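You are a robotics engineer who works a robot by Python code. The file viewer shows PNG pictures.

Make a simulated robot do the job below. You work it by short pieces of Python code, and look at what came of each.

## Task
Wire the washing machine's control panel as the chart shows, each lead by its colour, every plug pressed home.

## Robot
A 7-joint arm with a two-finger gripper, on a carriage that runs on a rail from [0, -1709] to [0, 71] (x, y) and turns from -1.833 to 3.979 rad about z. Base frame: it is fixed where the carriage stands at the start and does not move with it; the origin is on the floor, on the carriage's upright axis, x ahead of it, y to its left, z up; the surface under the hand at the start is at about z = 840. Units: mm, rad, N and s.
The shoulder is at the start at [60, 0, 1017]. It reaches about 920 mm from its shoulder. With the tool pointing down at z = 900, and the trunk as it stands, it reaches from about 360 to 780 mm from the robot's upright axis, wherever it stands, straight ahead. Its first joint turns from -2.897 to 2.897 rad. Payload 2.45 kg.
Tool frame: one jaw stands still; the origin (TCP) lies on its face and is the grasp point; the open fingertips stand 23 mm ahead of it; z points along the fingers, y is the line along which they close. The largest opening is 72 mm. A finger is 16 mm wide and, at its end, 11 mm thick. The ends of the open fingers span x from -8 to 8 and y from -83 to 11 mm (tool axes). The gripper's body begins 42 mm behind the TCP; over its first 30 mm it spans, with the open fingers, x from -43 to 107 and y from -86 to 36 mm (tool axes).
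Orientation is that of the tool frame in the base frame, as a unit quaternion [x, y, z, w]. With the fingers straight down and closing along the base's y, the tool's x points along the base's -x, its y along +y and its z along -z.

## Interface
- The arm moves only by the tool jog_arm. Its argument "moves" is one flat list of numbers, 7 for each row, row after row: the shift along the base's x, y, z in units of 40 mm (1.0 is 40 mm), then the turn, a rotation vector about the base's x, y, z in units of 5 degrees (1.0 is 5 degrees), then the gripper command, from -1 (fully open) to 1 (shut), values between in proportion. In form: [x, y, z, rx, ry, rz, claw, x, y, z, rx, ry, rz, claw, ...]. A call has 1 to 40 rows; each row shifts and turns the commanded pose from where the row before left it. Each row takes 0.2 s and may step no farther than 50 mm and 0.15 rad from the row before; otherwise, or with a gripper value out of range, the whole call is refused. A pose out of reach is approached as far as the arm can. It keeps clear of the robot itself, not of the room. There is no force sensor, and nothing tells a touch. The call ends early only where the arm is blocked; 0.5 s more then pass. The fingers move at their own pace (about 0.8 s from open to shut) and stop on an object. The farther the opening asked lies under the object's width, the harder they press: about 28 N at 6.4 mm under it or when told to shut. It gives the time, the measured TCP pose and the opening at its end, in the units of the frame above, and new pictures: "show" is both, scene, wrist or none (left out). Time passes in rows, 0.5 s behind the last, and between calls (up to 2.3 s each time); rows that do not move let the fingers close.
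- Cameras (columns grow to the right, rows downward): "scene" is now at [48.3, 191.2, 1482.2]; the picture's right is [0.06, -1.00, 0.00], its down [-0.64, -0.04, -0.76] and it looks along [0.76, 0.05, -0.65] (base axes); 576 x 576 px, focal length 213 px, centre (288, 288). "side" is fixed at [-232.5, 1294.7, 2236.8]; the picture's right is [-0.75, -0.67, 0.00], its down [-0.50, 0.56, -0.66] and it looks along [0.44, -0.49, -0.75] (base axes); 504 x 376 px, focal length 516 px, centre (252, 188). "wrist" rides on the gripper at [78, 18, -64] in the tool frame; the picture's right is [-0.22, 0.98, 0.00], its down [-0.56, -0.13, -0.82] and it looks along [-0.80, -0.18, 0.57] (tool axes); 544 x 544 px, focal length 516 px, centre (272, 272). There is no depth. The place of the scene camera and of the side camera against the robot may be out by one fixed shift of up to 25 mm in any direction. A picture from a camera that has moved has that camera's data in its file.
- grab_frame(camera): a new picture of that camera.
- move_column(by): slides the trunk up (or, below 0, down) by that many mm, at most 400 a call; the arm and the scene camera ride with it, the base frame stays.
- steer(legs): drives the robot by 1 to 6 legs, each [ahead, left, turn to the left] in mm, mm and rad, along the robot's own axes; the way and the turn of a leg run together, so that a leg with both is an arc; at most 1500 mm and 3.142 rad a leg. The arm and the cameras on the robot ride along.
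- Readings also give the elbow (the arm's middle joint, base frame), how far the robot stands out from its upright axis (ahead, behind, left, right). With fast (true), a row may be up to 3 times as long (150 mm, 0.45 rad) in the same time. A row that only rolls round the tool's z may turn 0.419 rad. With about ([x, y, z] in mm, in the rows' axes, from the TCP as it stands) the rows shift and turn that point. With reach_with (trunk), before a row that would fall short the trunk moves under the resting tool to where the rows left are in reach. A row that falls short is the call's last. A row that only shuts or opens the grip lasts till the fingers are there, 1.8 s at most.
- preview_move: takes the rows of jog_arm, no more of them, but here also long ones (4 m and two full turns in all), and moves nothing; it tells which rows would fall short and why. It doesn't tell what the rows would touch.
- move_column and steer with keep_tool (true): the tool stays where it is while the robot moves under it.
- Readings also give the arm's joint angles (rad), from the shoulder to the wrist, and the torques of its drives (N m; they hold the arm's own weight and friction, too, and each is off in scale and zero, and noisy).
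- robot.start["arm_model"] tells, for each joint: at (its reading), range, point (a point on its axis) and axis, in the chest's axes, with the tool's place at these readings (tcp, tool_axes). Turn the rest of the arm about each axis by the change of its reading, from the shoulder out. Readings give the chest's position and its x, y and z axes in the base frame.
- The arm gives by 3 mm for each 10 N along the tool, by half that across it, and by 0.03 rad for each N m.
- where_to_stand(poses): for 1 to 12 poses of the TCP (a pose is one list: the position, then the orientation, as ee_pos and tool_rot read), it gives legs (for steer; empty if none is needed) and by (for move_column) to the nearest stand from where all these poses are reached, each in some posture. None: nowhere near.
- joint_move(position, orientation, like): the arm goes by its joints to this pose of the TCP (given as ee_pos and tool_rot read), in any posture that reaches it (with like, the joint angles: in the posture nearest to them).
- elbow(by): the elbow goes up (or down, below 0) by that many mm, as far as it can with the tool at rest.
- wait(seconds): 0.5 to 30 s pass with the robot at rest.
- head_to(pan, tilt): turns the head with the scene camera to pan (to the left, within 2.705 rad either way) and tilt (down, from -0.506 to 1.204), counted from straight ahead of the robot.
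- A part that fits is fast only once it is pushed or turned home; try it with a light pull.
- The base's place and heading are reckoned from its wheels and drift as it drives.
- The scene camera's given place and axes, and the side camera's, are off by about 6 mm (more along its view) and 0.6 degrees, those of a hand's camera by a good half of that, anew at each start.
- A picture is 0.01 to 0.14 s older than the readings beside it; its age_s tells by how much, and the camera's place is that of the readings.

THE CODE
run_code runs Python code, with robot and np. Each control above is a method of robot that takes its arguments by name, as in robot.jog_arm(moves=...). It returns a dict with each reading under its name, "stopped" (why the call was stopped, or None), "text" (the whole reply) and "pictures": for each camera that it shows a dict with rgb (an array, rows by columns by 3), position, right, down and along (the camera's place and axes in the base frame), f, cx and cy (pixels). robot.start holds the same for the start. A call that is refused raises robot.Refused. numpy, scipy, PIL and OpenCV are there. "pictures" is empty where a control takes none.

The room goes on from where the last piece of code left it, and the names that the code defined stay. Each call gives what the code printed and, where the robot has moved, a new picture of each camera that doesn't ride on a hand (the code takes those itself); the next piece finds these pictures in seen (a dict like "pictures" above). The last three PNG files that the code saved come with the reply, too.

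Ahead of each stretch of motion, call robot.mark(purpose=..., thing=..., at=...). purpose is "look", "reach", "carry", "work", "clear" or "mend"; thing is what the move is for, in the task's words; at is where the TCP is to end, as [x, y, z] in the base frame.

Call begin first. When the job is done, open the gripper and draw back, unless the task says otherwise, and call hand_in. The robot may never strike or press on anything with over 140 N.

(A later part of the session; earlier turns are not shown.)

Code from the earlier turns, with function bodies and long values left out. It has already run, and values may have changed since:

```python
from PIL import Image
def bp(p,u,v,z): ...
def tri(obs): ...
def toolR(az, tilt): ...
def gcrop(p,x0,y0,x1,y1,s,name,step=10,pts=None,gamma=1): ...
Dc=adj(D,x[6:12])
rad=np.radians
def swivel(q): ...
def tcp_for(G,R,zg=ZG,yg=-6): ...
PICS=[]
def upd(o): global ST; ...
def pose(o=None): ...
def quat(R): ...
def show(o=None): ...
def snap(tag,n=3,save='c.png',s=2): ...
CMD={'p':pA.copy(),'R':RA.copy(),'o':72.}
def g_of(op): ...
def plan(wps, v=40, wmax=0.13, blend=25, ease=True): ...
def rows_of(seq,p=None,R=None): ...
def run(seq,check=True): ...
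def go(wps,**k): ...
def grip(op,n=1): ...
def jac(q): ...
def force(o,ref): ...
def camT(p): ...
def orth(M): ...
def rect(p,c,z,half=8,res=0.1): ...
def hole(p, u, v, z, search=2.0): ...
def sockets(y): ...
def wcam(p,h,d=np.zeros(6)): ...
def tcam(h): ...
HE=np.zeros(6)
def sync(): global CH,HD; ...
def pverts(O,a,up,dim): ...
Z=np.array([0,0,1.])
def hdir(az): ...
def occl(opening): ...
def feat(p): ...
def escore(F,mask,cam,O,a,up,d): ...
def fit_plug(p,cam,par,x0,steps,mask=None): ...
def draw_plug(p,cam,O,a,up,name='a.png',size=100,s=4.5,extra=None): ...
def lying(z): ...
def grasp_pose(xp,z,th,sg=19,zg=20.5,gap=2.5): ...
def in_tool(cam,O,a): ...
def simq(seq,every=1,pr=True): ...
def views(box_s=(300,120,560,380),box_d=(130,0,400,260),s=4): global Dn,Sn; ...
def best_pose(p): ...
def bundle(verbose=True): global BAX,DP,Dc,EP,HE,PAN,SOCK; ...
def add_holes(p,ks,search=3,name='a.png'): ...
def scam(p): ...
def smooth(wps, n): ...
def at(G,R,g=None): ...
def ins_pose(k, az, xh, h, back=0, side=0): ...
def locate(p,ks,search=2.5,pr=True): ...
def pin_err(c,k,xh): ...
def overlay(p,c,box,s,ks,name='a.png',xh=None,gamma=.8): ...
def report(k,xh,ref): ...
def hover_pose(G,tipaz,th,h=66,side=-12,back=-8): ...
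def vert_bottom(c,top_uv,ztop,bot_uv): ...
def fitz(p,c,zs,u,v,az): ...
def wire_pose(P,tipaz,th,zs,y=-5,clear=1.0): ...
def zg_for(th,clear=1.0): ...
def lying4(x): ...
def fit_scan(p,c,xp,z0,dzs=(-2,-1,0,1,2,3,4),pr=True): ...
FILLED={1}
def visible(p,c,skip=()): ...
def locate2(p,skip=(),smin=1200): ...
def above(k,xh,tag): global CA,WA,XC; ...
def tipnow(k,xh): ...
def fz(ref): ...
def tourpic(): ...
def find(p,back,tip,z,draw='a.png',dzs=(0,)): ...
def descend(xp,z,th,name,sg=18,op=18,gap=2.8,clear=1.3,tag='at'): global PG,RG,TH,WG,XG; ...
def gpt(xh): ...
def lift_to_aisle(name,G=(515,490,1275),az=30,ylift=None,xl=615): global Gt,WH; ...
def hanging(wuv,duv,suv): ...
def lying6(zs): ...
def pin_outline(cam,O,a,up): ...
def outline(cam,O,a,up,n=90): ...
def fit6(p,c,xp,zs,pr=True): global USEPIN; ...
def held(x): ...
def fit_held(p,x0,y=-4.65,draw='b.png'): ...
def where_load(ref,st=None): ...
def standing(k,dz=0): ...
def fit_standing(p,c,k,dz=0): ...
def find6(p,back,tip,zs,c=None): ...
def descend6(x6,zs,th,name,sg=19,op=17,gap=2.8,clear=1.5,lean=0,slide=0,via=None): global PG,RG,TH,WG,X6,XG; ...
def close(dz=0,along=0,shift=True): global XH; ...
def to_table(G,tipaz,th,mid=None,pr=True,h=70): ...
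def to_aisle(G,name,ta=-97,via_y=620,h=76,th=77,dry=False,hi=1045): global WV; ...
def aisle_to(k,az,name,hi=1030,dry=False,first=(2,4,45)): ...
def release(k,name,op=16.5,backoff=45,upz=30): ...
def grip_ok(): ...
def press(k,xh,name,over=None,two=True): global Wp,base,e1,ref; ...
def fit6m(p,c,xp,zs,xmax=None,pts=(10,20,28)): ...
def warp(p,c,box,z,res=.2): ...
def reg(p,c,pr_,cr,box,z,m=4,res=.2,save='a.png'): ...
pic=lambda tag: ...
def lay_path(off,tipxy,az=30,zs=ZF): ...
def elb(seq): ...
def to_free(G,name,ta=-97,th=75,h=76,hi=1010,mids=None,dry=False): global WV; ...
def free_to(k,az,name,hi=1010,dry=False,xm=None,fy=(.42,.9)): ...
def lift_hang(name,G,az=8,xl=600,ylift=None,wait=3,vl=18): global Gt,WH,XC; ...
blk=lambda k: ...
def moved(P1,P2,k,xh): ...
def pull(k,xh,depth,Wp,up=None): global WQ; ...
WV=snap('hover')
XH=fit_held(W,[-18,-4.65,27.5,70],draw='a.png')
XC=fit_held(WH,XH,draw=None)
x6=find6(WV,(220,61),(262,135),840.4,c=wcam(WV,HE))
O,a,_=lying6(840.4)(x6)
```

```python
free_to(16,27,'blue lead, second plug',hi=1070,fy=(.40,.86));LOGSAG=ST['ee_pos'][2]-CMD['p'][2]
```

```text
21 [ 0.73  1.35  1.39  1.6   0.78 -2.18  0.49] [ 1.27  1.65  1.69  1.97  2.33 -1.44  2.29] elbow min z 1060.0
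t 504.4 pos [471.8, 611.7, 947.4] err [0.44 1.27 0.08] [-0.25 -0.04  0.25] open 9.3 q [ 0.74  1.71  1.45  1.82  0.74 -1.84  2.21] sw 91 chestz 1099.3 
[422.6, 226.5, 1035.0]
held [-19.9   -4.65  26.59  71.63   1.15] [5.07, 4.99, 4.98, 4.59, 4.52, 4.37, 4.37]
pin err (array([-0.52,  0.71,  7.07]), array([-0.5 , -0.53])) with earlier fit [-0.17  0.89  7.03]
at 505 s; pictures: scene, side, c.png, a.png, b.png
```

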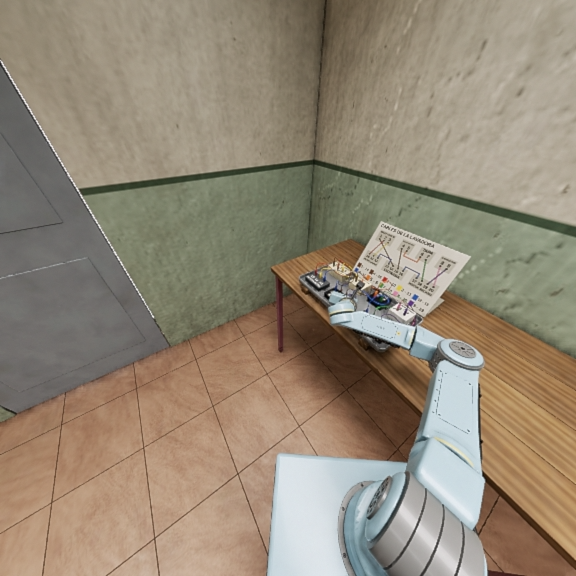

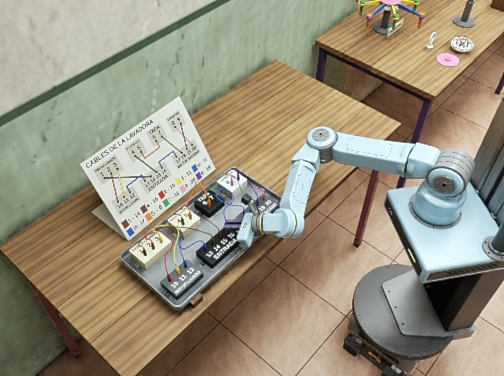

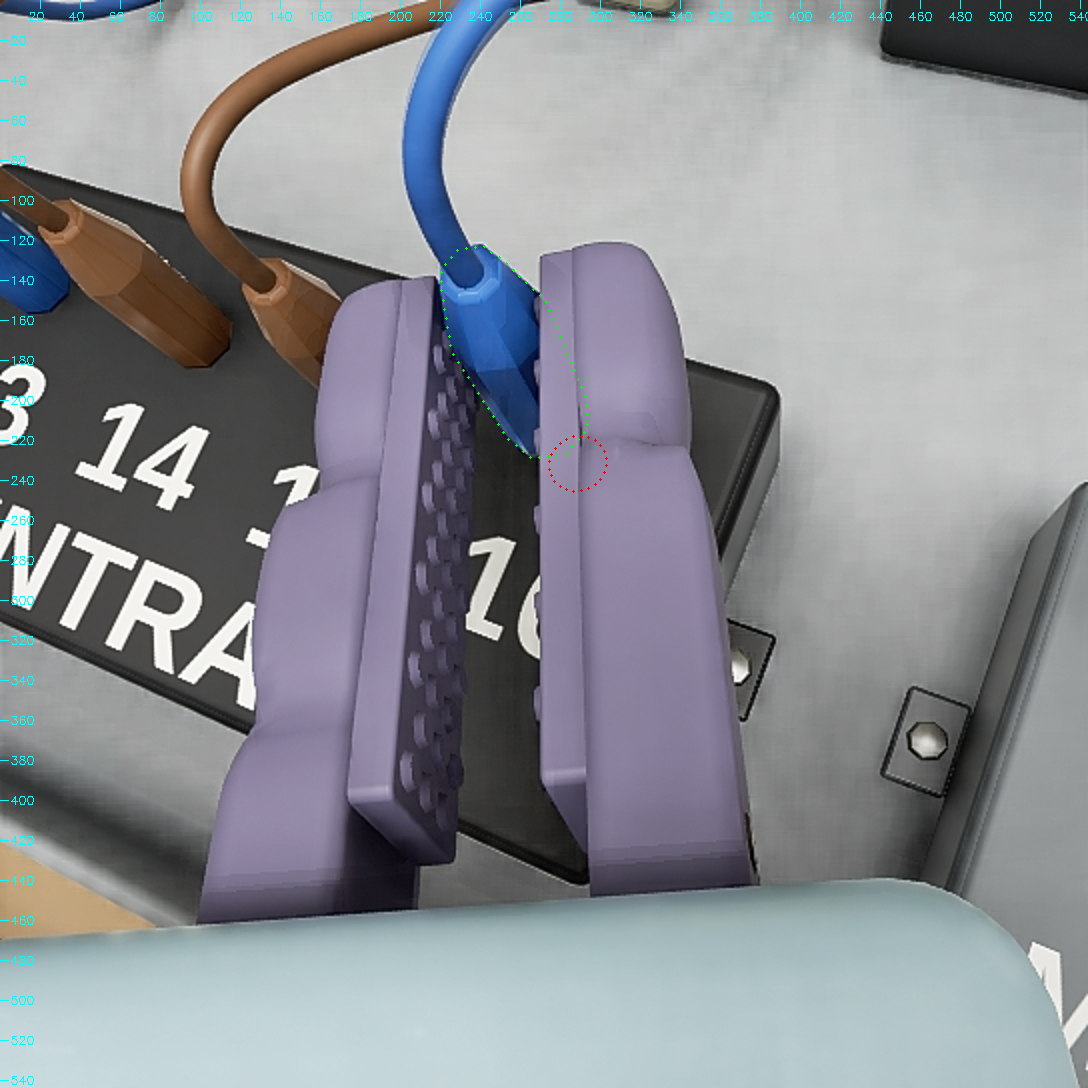

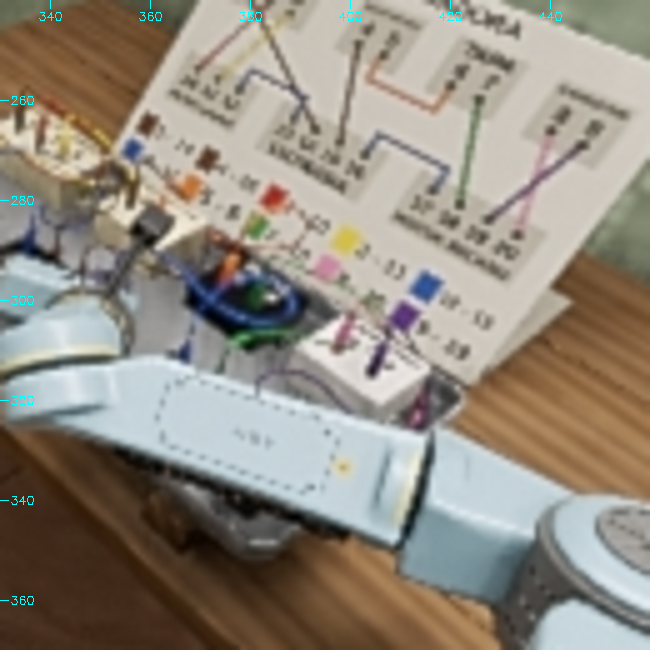

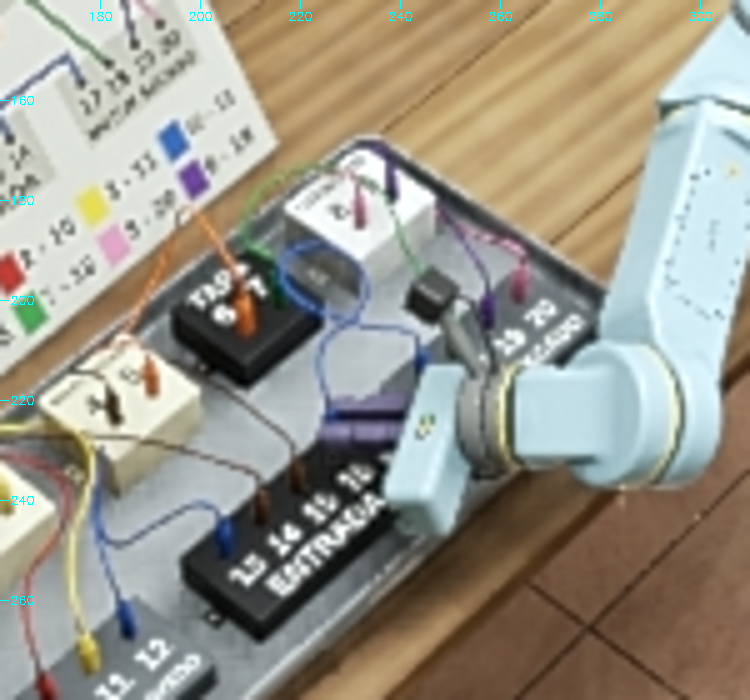

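```python
c0=wcam(WA,HE)
for uv in [(40,200),(105,200),(105,255),(40,245),(0,265),(125,310),(125,355),(0,305),(237,268),(268,320)]: print(uv,bp(c0,*uv,902.8))
F0=set(FILLED);ims=[]
for tag in ['rel15','rel13','rel17']:
    P=pic(tag)
    FILLED.clear();FILLED.update(F0-({13} if tag=='rel15' else set()))
    cr=locate2(P);ims.append(np.array(Image.fromarray(np.clip(P['rgb'],0,255).astype(np.uint8))));P['cr']=cr
FILLED.clear();FILLED.update(F0)
Image.fromarray(np.hstack(ims)).save('c.png')
```

```text
(40, 200) [470.34 702.74 902.8 ]
(105, 200) [477.3  681.22 902.8 ]
(105, 255) [461.64 672.78 902.8 ]
(40, 245) [457.24 695.   902.8 ]
(0, 265) [446.97 704.86 902.8 ]
(125, 310) [449.14 659.04 902.8 ]
(125, 355) [437.81 653.12 902.8 ]
(0, 305) [436.09 698.06 902.8 ]
(237, 268) [471.6  632.97 902.8 ]
(268, 320) [461.3  619.03 902.8 ]
 hole 13 [0.98 0.54] 15361 
 hole 16 [ 1.02 -0.16] 21419 
 hole 16 [-0.47  0.09] 13580
at 505 s; pictures: c.png
```

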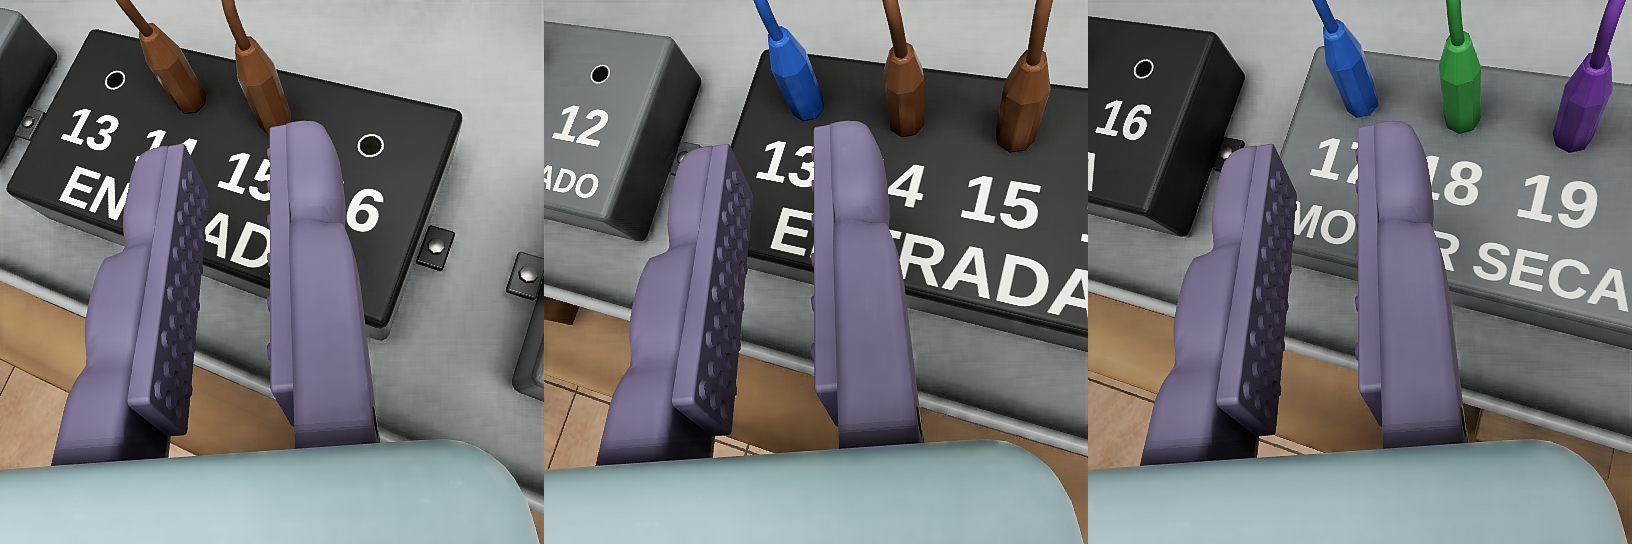

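```python
P=pic('rel17');s=reg(WA,c0,P,P['cr'],(459,475,624.5,631.5),902.8,m=2.5,res=.1,save='a.png')
FILLED.clear();FILLED.update(F0-{13,15,14})
P2=pic('above14');cr2=locate2(P2);FILLED.clear();FILLED.update(F0-{13,15})
P3=pic('off14');cr3=locate2(P3)
FILLED.clear();FILLED.update(F0)
s2=reg(WA,c0,P3,cr3,(458,477,676,698),902.8,m=2.5,res=.1,save='b.png')
CA=wcam(WA,HE,np.array([-s[0],-s[1],0,0,0,0]));print(pin_err(CA,16,XH),pin_err(CA,16,XC))
```

```text
shift of the world as seen [0.5 0.5] score 0.84
 hole 15 [-0.08 -0.02] 20549 
 hole 13 [-1.12  0.38] 17743 
 hole 15 [-0.97  0.26] 20726 
 hole 16 [-0.87  0.18] 20904 
shift of the world as seen [0.4 0.5] score 0.87
(array([-0.67,  0.39,  7.03]), array([ 0.06, -0.24])) (array([-1.02,  0.21,  7.07]), array([-0.5 , -0.53]))
at 505 s; pictures: a.png, b.png
```

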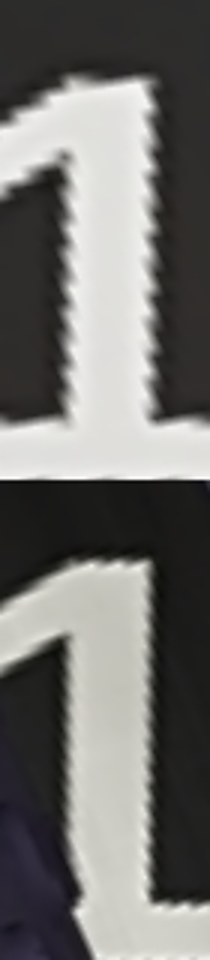

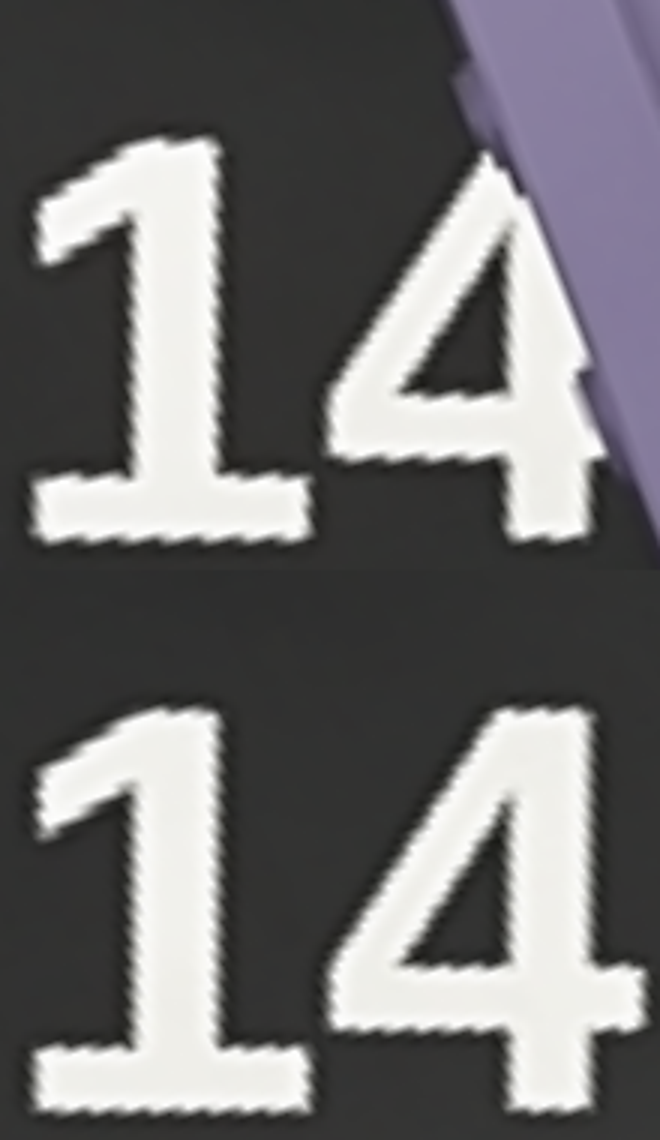

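```python
XH=(np.array(XH)+np.array(XC))/2
ok=press(16,XH,'blue',over=9.5)
```

```text
t 505.8 pos [470.9, 609.8, 934.8] err [-1.31 -0.33  1.53] [-0.1  -0.26  0.31] open 9.3 q [ 0.74  1.73  1.43  1.81  0.72 -1.83  2.22] sw 91 chestz 1099.4 
   tip [-0.54 -0.7  -5.46] Fz -5.8
t 506.8 pos [470.4, 610.7, 928.5] err [-1.81  0.57  7.73] [ 0.52 -0.8   0.22] open 9.3 q [ 0.74  1.74  1.42  1.81  0.68 -1.82  2.23] sw 91 chestz 1099.3 
   tip [ -0.67   0.58 -11.48] Fz -19.6
   by camera [  0.12   0.37 -10.25]
t 507.6 pos [470.6, 611.0, 929.4] err [-1.61  0.87 -2.43] [-0.23  0.3   0.31] open 9.3 q [ 0.74  1.73  1.43  1.81  0.72 -1.82  2.22] sw 91 chestz 1098.6 
   up 3.3 pull Fz 5.6 moved [ 0.05 -0.04  0.2 ]
HOLDS
at 508 s; pictures: scene, side, b.png
```

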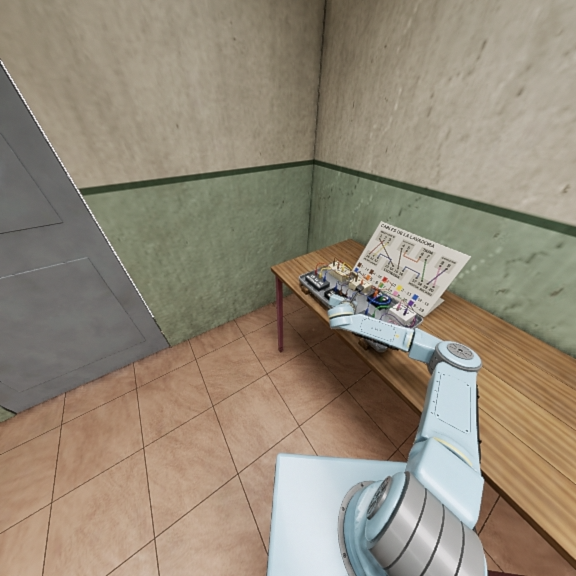

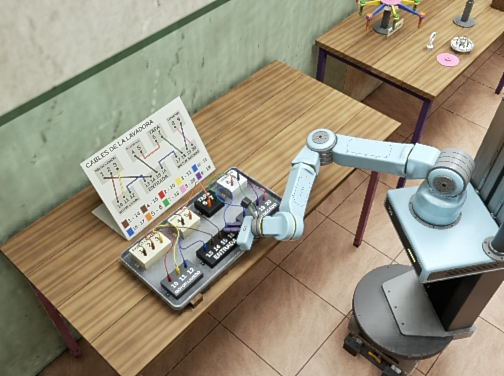

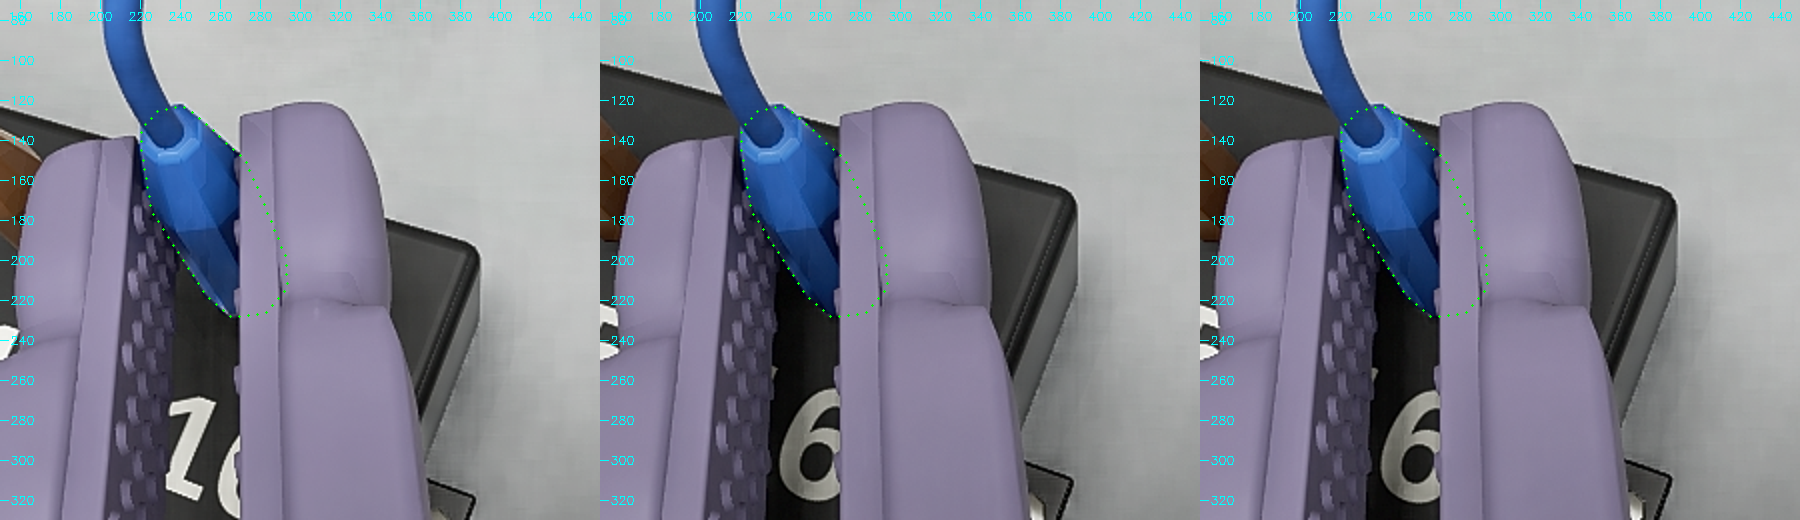

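```python
release(16,'blue');W=snap('rel16',n=2,save='c.png')
views(box_s=(310,250,410,330),box_d=(140,170,250,280),s=9)
```

```text
t 509.1 pos [433.1, 588.1, 959.2] err [-0.37  1.07 -0.13] [0.05 0.2  0.35] open 16.2 q [ 0.77  1.74  1.49  1.98  0.83 -2.04  2.29] sw 95 chestz 1098.9
at 509 s; pictures: scene, side, c.png, a.png, b.png
```

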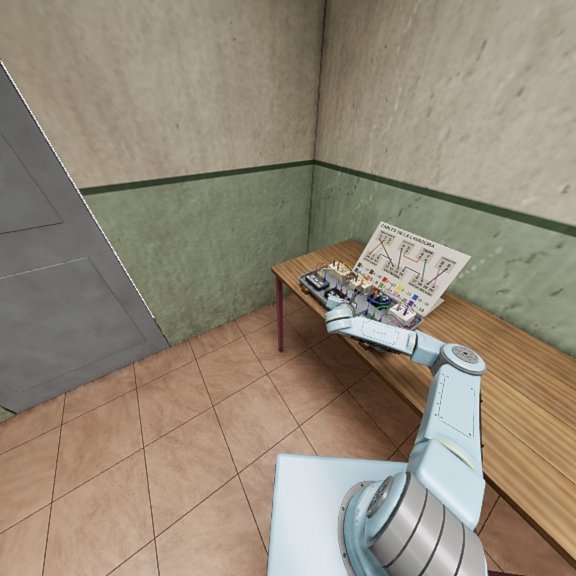

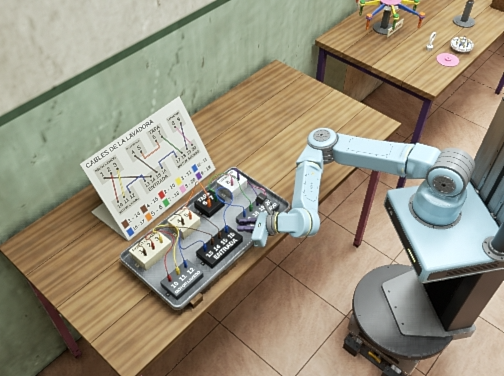

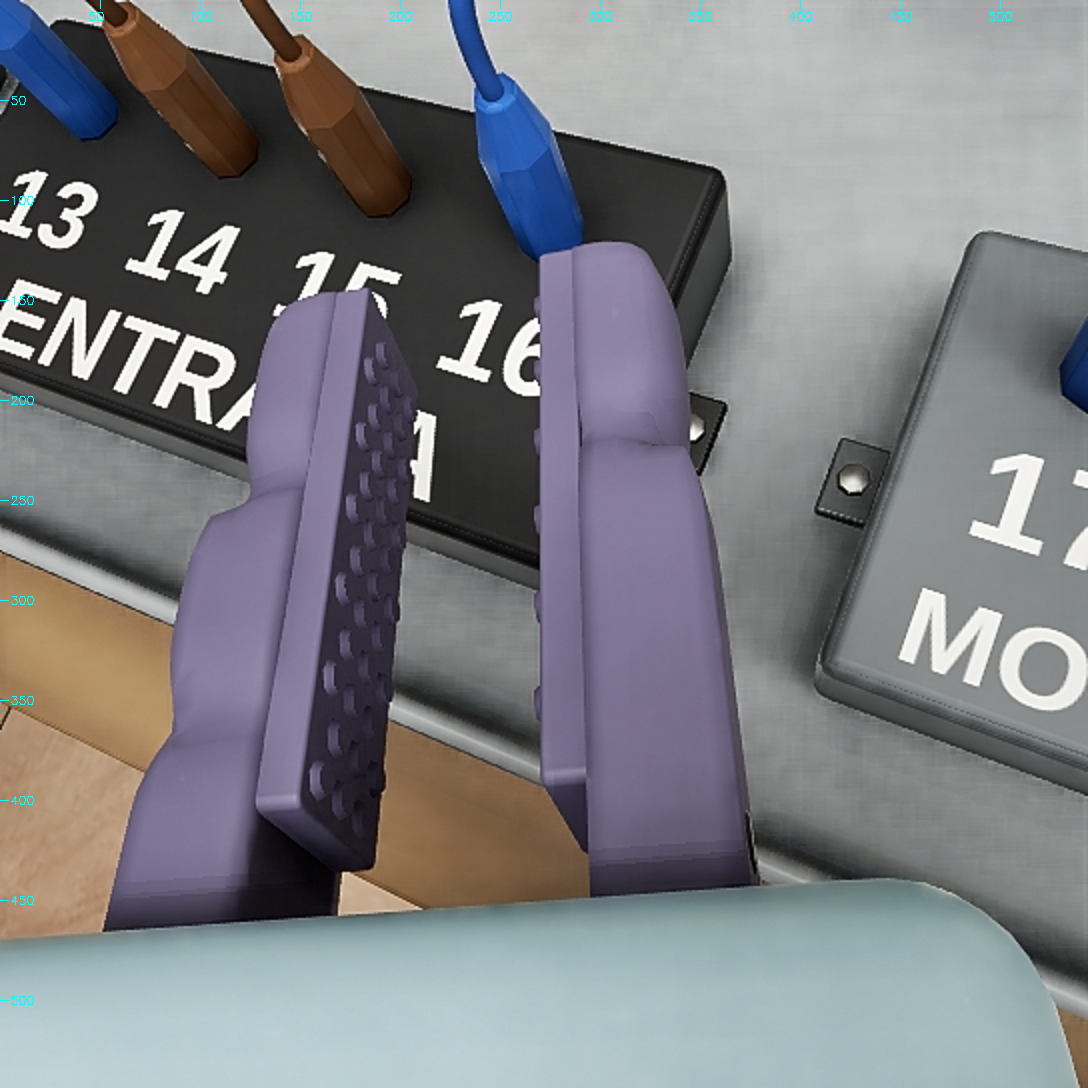

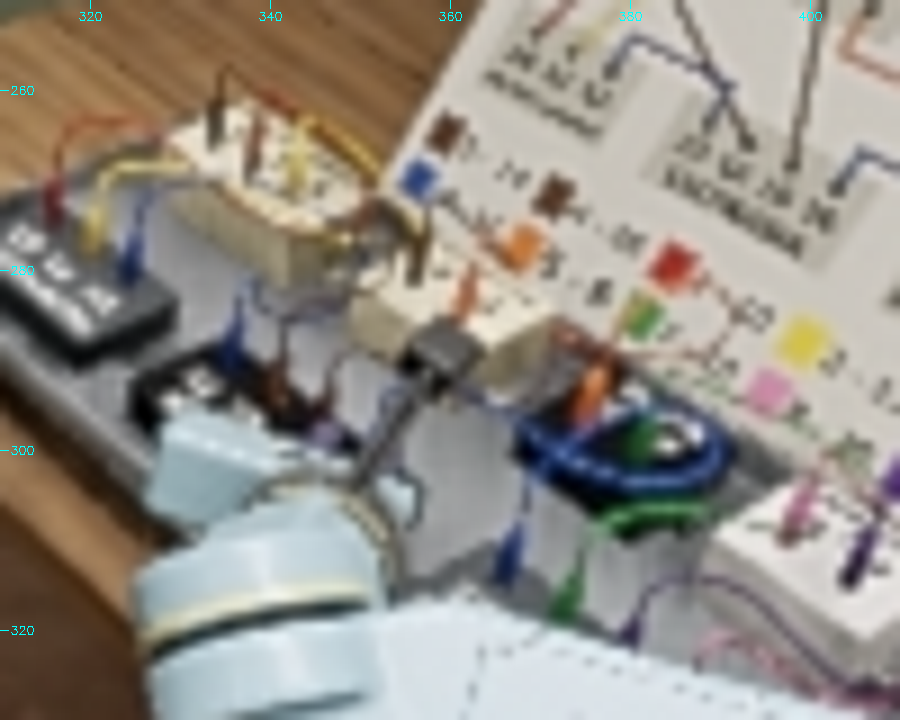

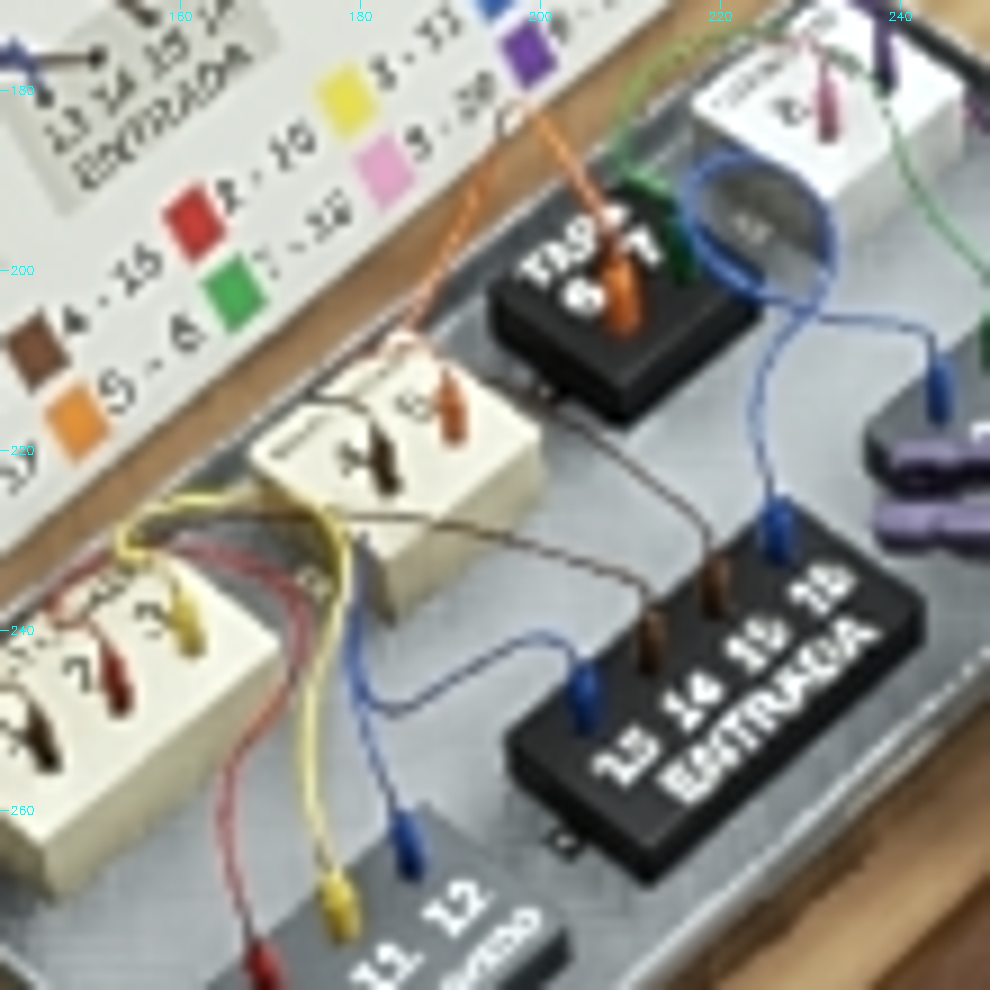

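```python
print([p['tag'] for p in PICS][60:125])
ims=[]
for tag in ['pressed4','pulled4','rel4','above5','rel5']:
    try: P=pic(tag)
    except Exception as e: print(tag,'none');continue
    ims.append(np.clip(P['rgb'],0,255).astype(np.uint8));print(tag,P['tcp'],P['st']['joint angles'])
while len(ims)<6: ims.append(ims[0]*0)
Image.fromarray(np.vstack([np.hstack(ims[:3]),np.hstack(ims[3:])])).save('c.png')
```

```text
['above11', 'pressed11', 'pulled11', 'after11', 'hover', 'at', 'held', 'over_aisle', 'over_aisle', 'above4', 'pressed4', 'pulled4', 'rel4', 'hover', 'at', 'held', 'above15', 'pressed15', 'pressed15', 'pulled15', 'pressed15', 'pulled15', 'rel15', 'hover', 'at', 'held', 'over_aisle', 'over_aisle', 'above13', 'pressed13', 'pulled13', 'rel13', 'hover', 'swept', 'at', 'at', 'held', 'above12', 'pressed12', 'pulled12', 'rel12', 'hover', 'at', 'held', 'over_aisle', 'over_aisle', 'above5', 'pressed5', 'pulled5', 'rel5', 'hover', 'at', 'held', 'above6', 'pressed6', 'pulled6', 'rel6', 'hover', 'at', 'held', 'hang', 'above8', 'pressed8', 'pulled8', 'rel8']
pressed4 [583.9 689.1 944.2] [0.593, 1.573, 1.332, 1.253, 0.74, -1.145, 1.881]
pulled4 [584.4 689.6 944.7] [0.592, 1.56, 1.328, 1.251, 0.78, -1.145, 1.862]
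rel4 [547.4 662.8 977.6] [0.672, 1.518, 1.375, 1.485, 0.834, -1.328, 1.957]
above5 [584.4 657.7 961.5] [0.695, 1.621, 1.466, 1.384, 0.747, -1.246, 1.799]
rel5 [549.8 629.8 977. ] [0.77, 1.602, 1.482, 1.595, 0.794, -1.405, 1.888]
at 509 s; pictures: c.png
```

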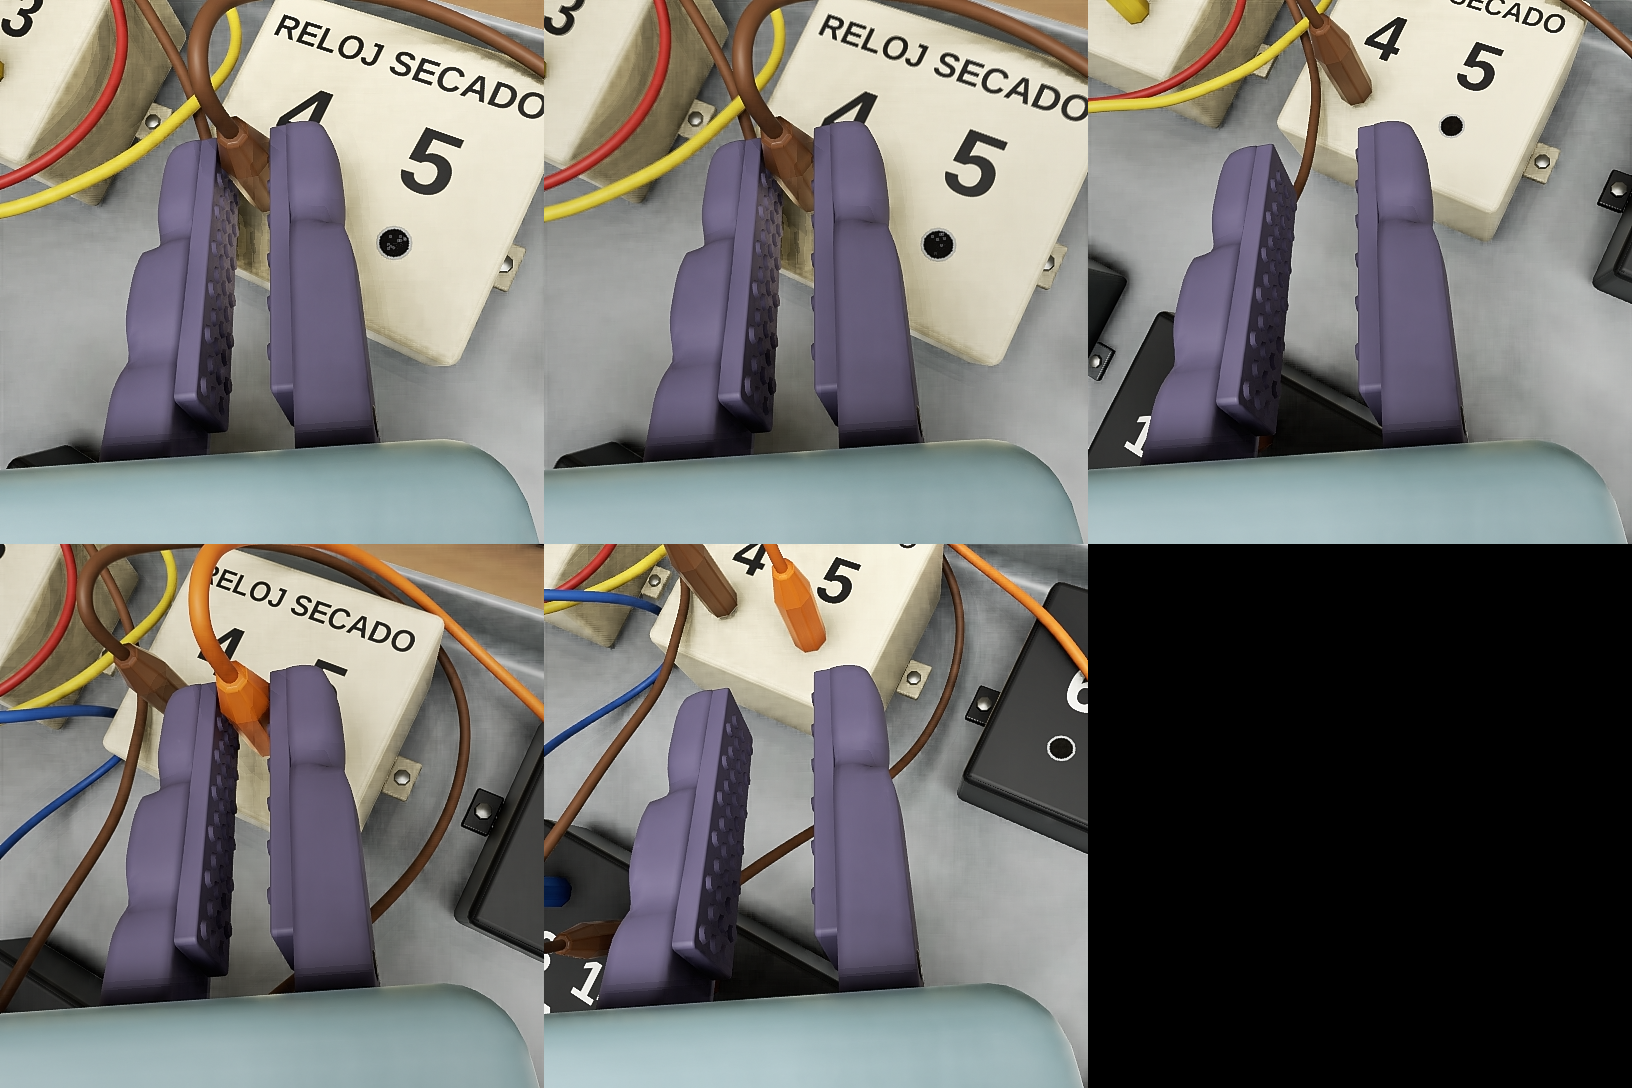

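```python
A=pic('rel4');B=pic('rel5')
gcrop(A,200,0,320,120,7,'a.png',step=20);gcrop(B,110,0,290,120,6,'b.png',step=20)
```

```text
at 509 s; pictures: a.png, b.png
```

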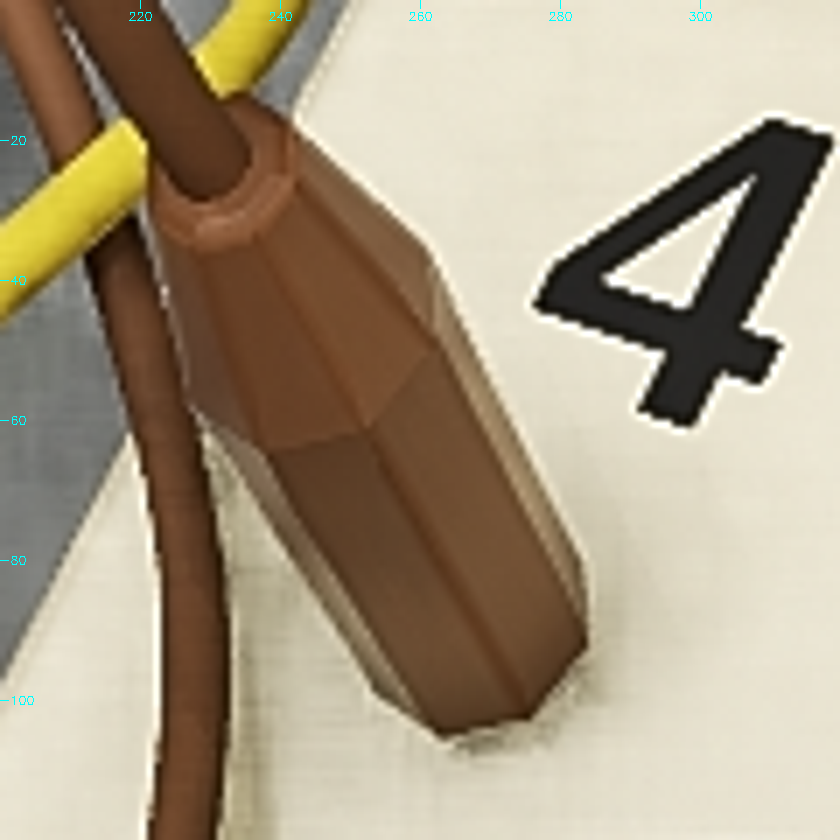

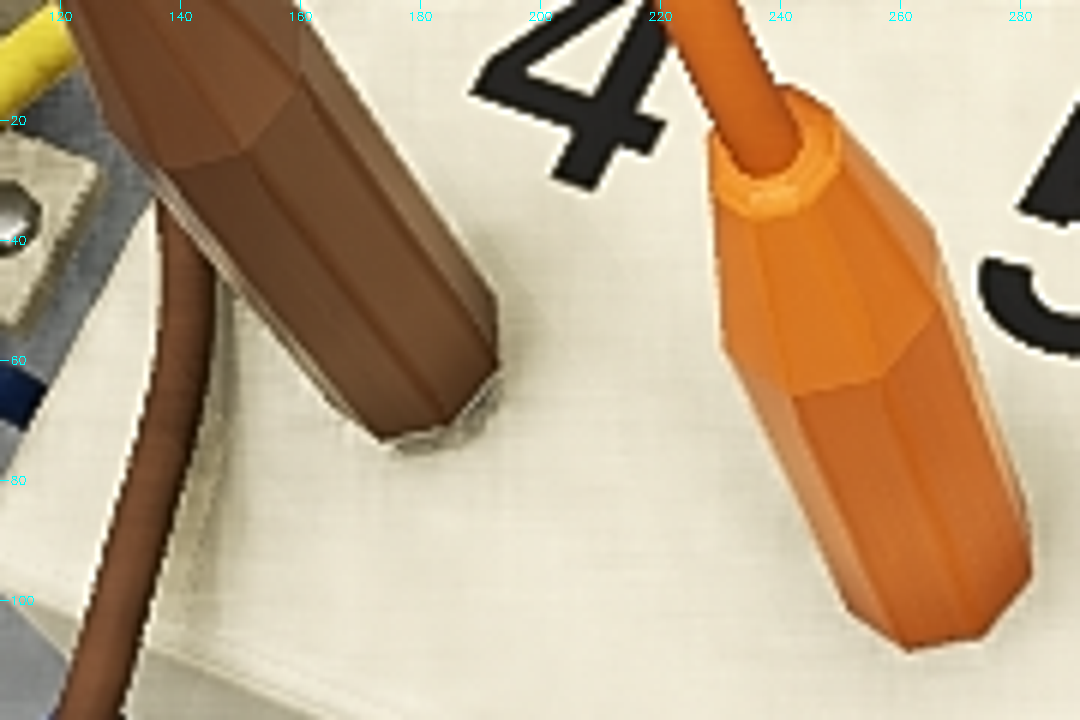

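```python
th4=47;az4=25;sg=17.5;zg=18.5
X4=np.array([-sg*np.sin(rad(th4)),-4.65,zg+sg*np.cos(rad(th4)),th4,0])
pS,R4=ins_pose(4,az4,X4,-10+.8);print(pS,SOCK[4])
pH=pS-R4[:,2]*34+R4[:,1]*2.5
p0=CMD['p'].copy()
wp=[(p0+[5,6,42],toolR(rad(27),rad(64)),18,30),([492,632,1032],toolR(rad(26),rad(54)),18),(pH-R4[:,2]*22+[0,0,12],R4,18,30),(pH,R4,18,16)]
seq=plan(wp,v=40,wmax=.13);simq(seq+[(pS,R4,18),(pS-[0,0,12],R4,18)]);print(elb(seq).round()[::2])
print(robot.preview_move(moves=rows_of(seq+[(pS,R4,18),(pS-[0,0,12],R4,18)]))['text'])
# blue loop
for d,s_ in [((224,187),(389,298)),((229,204),(372,301))]: print(tri([(Dc,*d),(scam(Sn),s_[0]+1.2,s_[1]+.5)]))
```

```text
[588.9  692.67 949.66] [599.2  702.6  918.75]
0 [435.2  589.1  973.86] [ 0.76  1.71  1.53  1.97  0.91 -2.05  2.28] 0.0 0.08 
1 [ 440.07  594.19 1002.24] [ 0.75  1.65  1.6   1.94  1.07 -2.03  2.23] 0.0 0.16 
2 [ 468.98  615.24 1018.81] [ 0.72  1.61  1.65  1.78  1.16 -1.92  2.09] 0.0 0.16 
3 [ 496.58  635.09 1029.58] [ 0.68  1.57  1.68  1.61  1.23 -1.82  1.96] 0.0 0.17 
4 [ 519.03  650.26 1017.72] [ 0.64  1.57  1.67  1.48  1.23 -1.73  1.86] 0.0 0.13 
5 [ 541.47  665.42 1005.86] [ 0.59  1.58  1.66  1.33  1.24 -1.64  1.76] 0.0 0.15 
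6 [556.45 674.78 993.17] [ 0.56  1.59  1.65  1.22  1.23 -1.57  1.68] 0.0 0.1 
7 [563.76 678.19 979.63] [ 0.55  1.6   1.64  1.18  1.2  -1.53  1.66] 0.0 0.04 
8 [567.42 679.9  972.85] [ 0.54  1.61  1.64  1.16  1.19 -1.51  1.64] 0.0 0.02 
9 [588.9  692.67 949.66] [ 0.49  1.64  1.63  1.01  1.15 -1.39  1.55] 0.0 0.16 
10 [588.9  692.67 937.66] [ 0.49  1.66  1.62  1.    1.13 -1.37  1.55] 0.0 0.02 
[[ 426.  218. 1040.]
 [ 426.  235. 1088.]
 [ 415.  265. 1101.]
 [ 402.  295. 1095.]
 [ 399.  301. 1084.]]
every row is in reach
(array([590.4 , 524.19, 954.56]), [array([0., 0.]), array([ 0., -0.])])
(array([534.51, 558.63, 940.3 ]), [array([0.2, 0.6]), array([ 0.4, -0.3])])
at 509 s; pictures: scene, side
```

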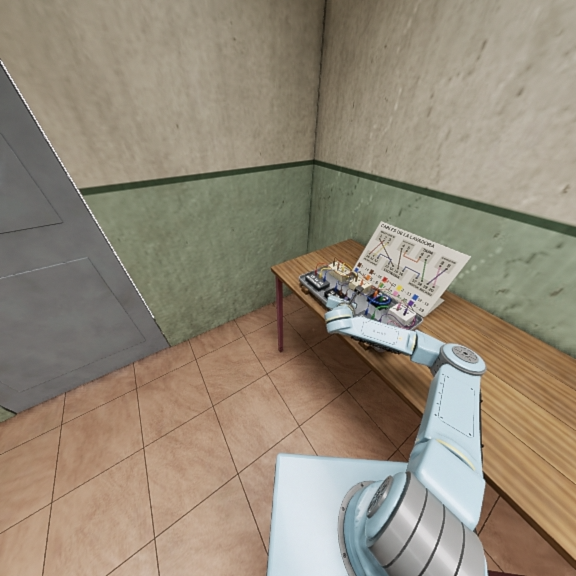

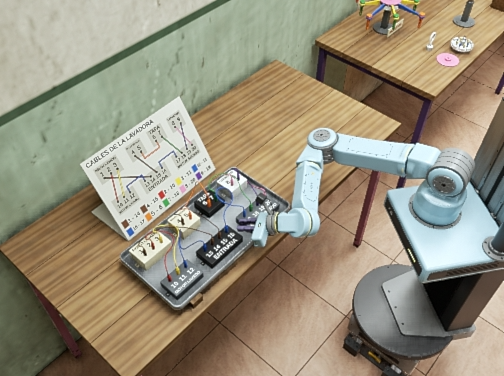

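```python
robot.mark(purpose='mend',thing='brown plug in socket 4',at=[float(v) for v in pH])
run(seq);W4=snap('hover4',save='c.png');c4=wcam(W4,HE)
for k in (4,5):
    x,s=fit_standing(W4,c4,k,0);print(k,x,s)
```

```text
t 511.3 pos [568.6, 680.9, 973.2] err [1.18 1.   0.35] [0.14 0.16 0.4 ] open 18.2 q [ 0.54  1.65  1.71  1.16  1.16 -1.54  1.61] sw 99 chestz 1095.2 
4 [-0.71  0.07 30.99  1.41 -3.26] 3.9807635998057114
5 [-0.78 -0.52 33.   -0.01 -0.47] 4.050372293252871
at 511 s; pictures: scene, side, c.png
```

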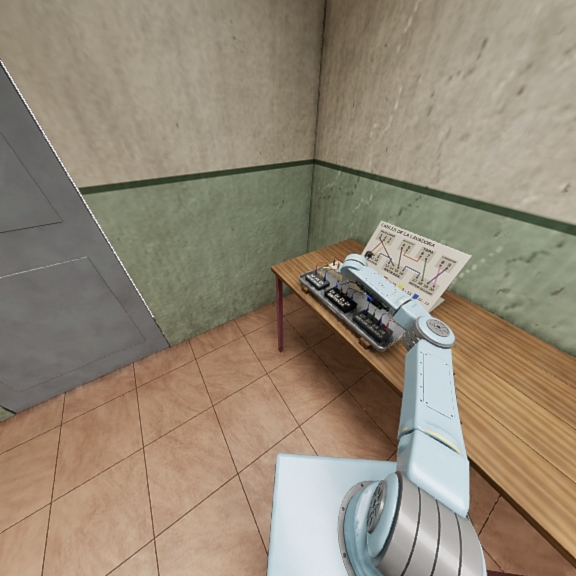

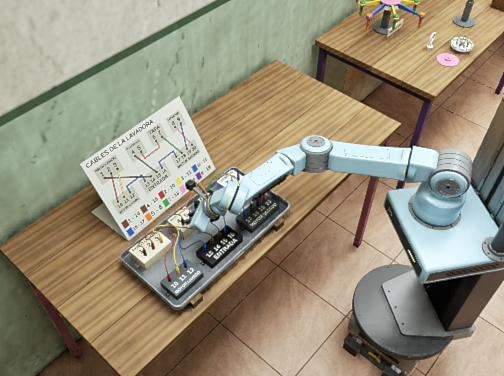

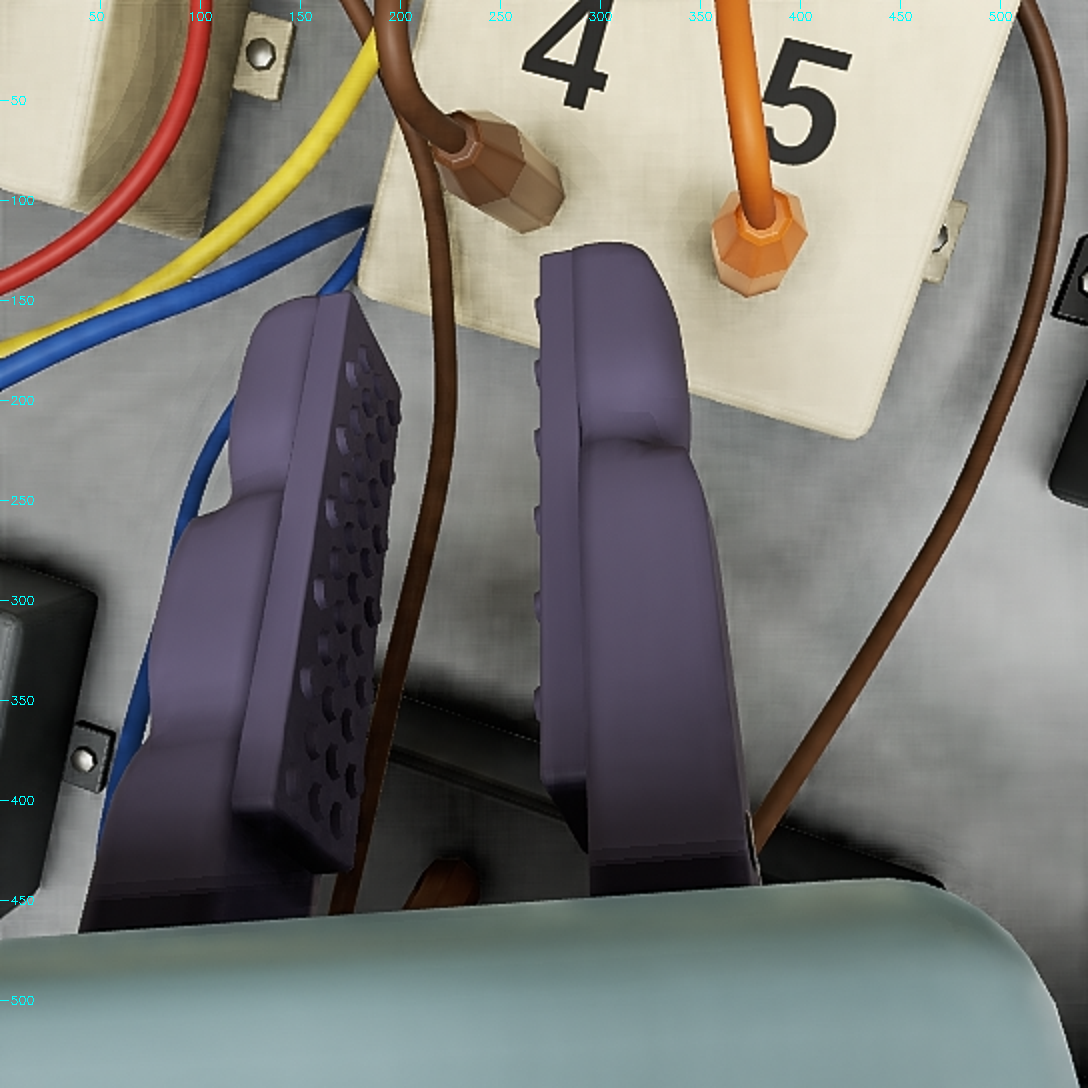

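```python
sh4=np.array([-.75,-.5,0])
pA=pS+sh4-[.6,.5,0]+R4[:,1]*1.8
robot.mark(purpose='mend',thing='brown plug in socket 4',at=[float(v) for v in pA])
go([(pA-R4[:,2]*10,R4,18,14),(pA,R4,18,7)])
W4b=snap('at4',save='c.png');c4=wcam(W4b,HE)
x5,s=fit_standing(W4b,c4,5,0);print(5,x5,s)
x4,s=fit_standing(W4b,c4,4,.8);print(4,x4,s)
O,a,up=standing(4,.8)(x4);print('in tool',in_tool(c4,O,a),'wanted',X4)
draw_plug(W4b,c4,O,a,up,'a.png',size=90,s=4)
O=SOCK[4]+[x5[0],x5[1],.8];print('socket axis in tool',in_tool(c4,O,-Z))
```

```text
t 512.5 pos [588.1, 690.6, 948.8] err [-0.21  0.56 -0.86] [0.04 0.13 0.35] open 18.2 q [ 0.5   1.67  1.69  1.03  1.11 -1.43  1.53] sw 99 chestz 1095.2 
5 [ 0.52 -1.73 33.    1.07 -2.65] 3.8875206222238186
4 [-0.79  0.61 -6.06  0.59 -1.33] 3.591607220288141
in tool (array([-11.14,  -6.62,  30.97]), array([-0.73,  0.03,  0.68])) wanted [-12.8   -4.65  30.43  47.     0.  ]
socket axis in tool (array([-11.01,  -3.94,  31.1 ]), array([-0.73,  0.  ,  0.68]))
at 513 s; pictures: scene, side, c.png, a.png
```

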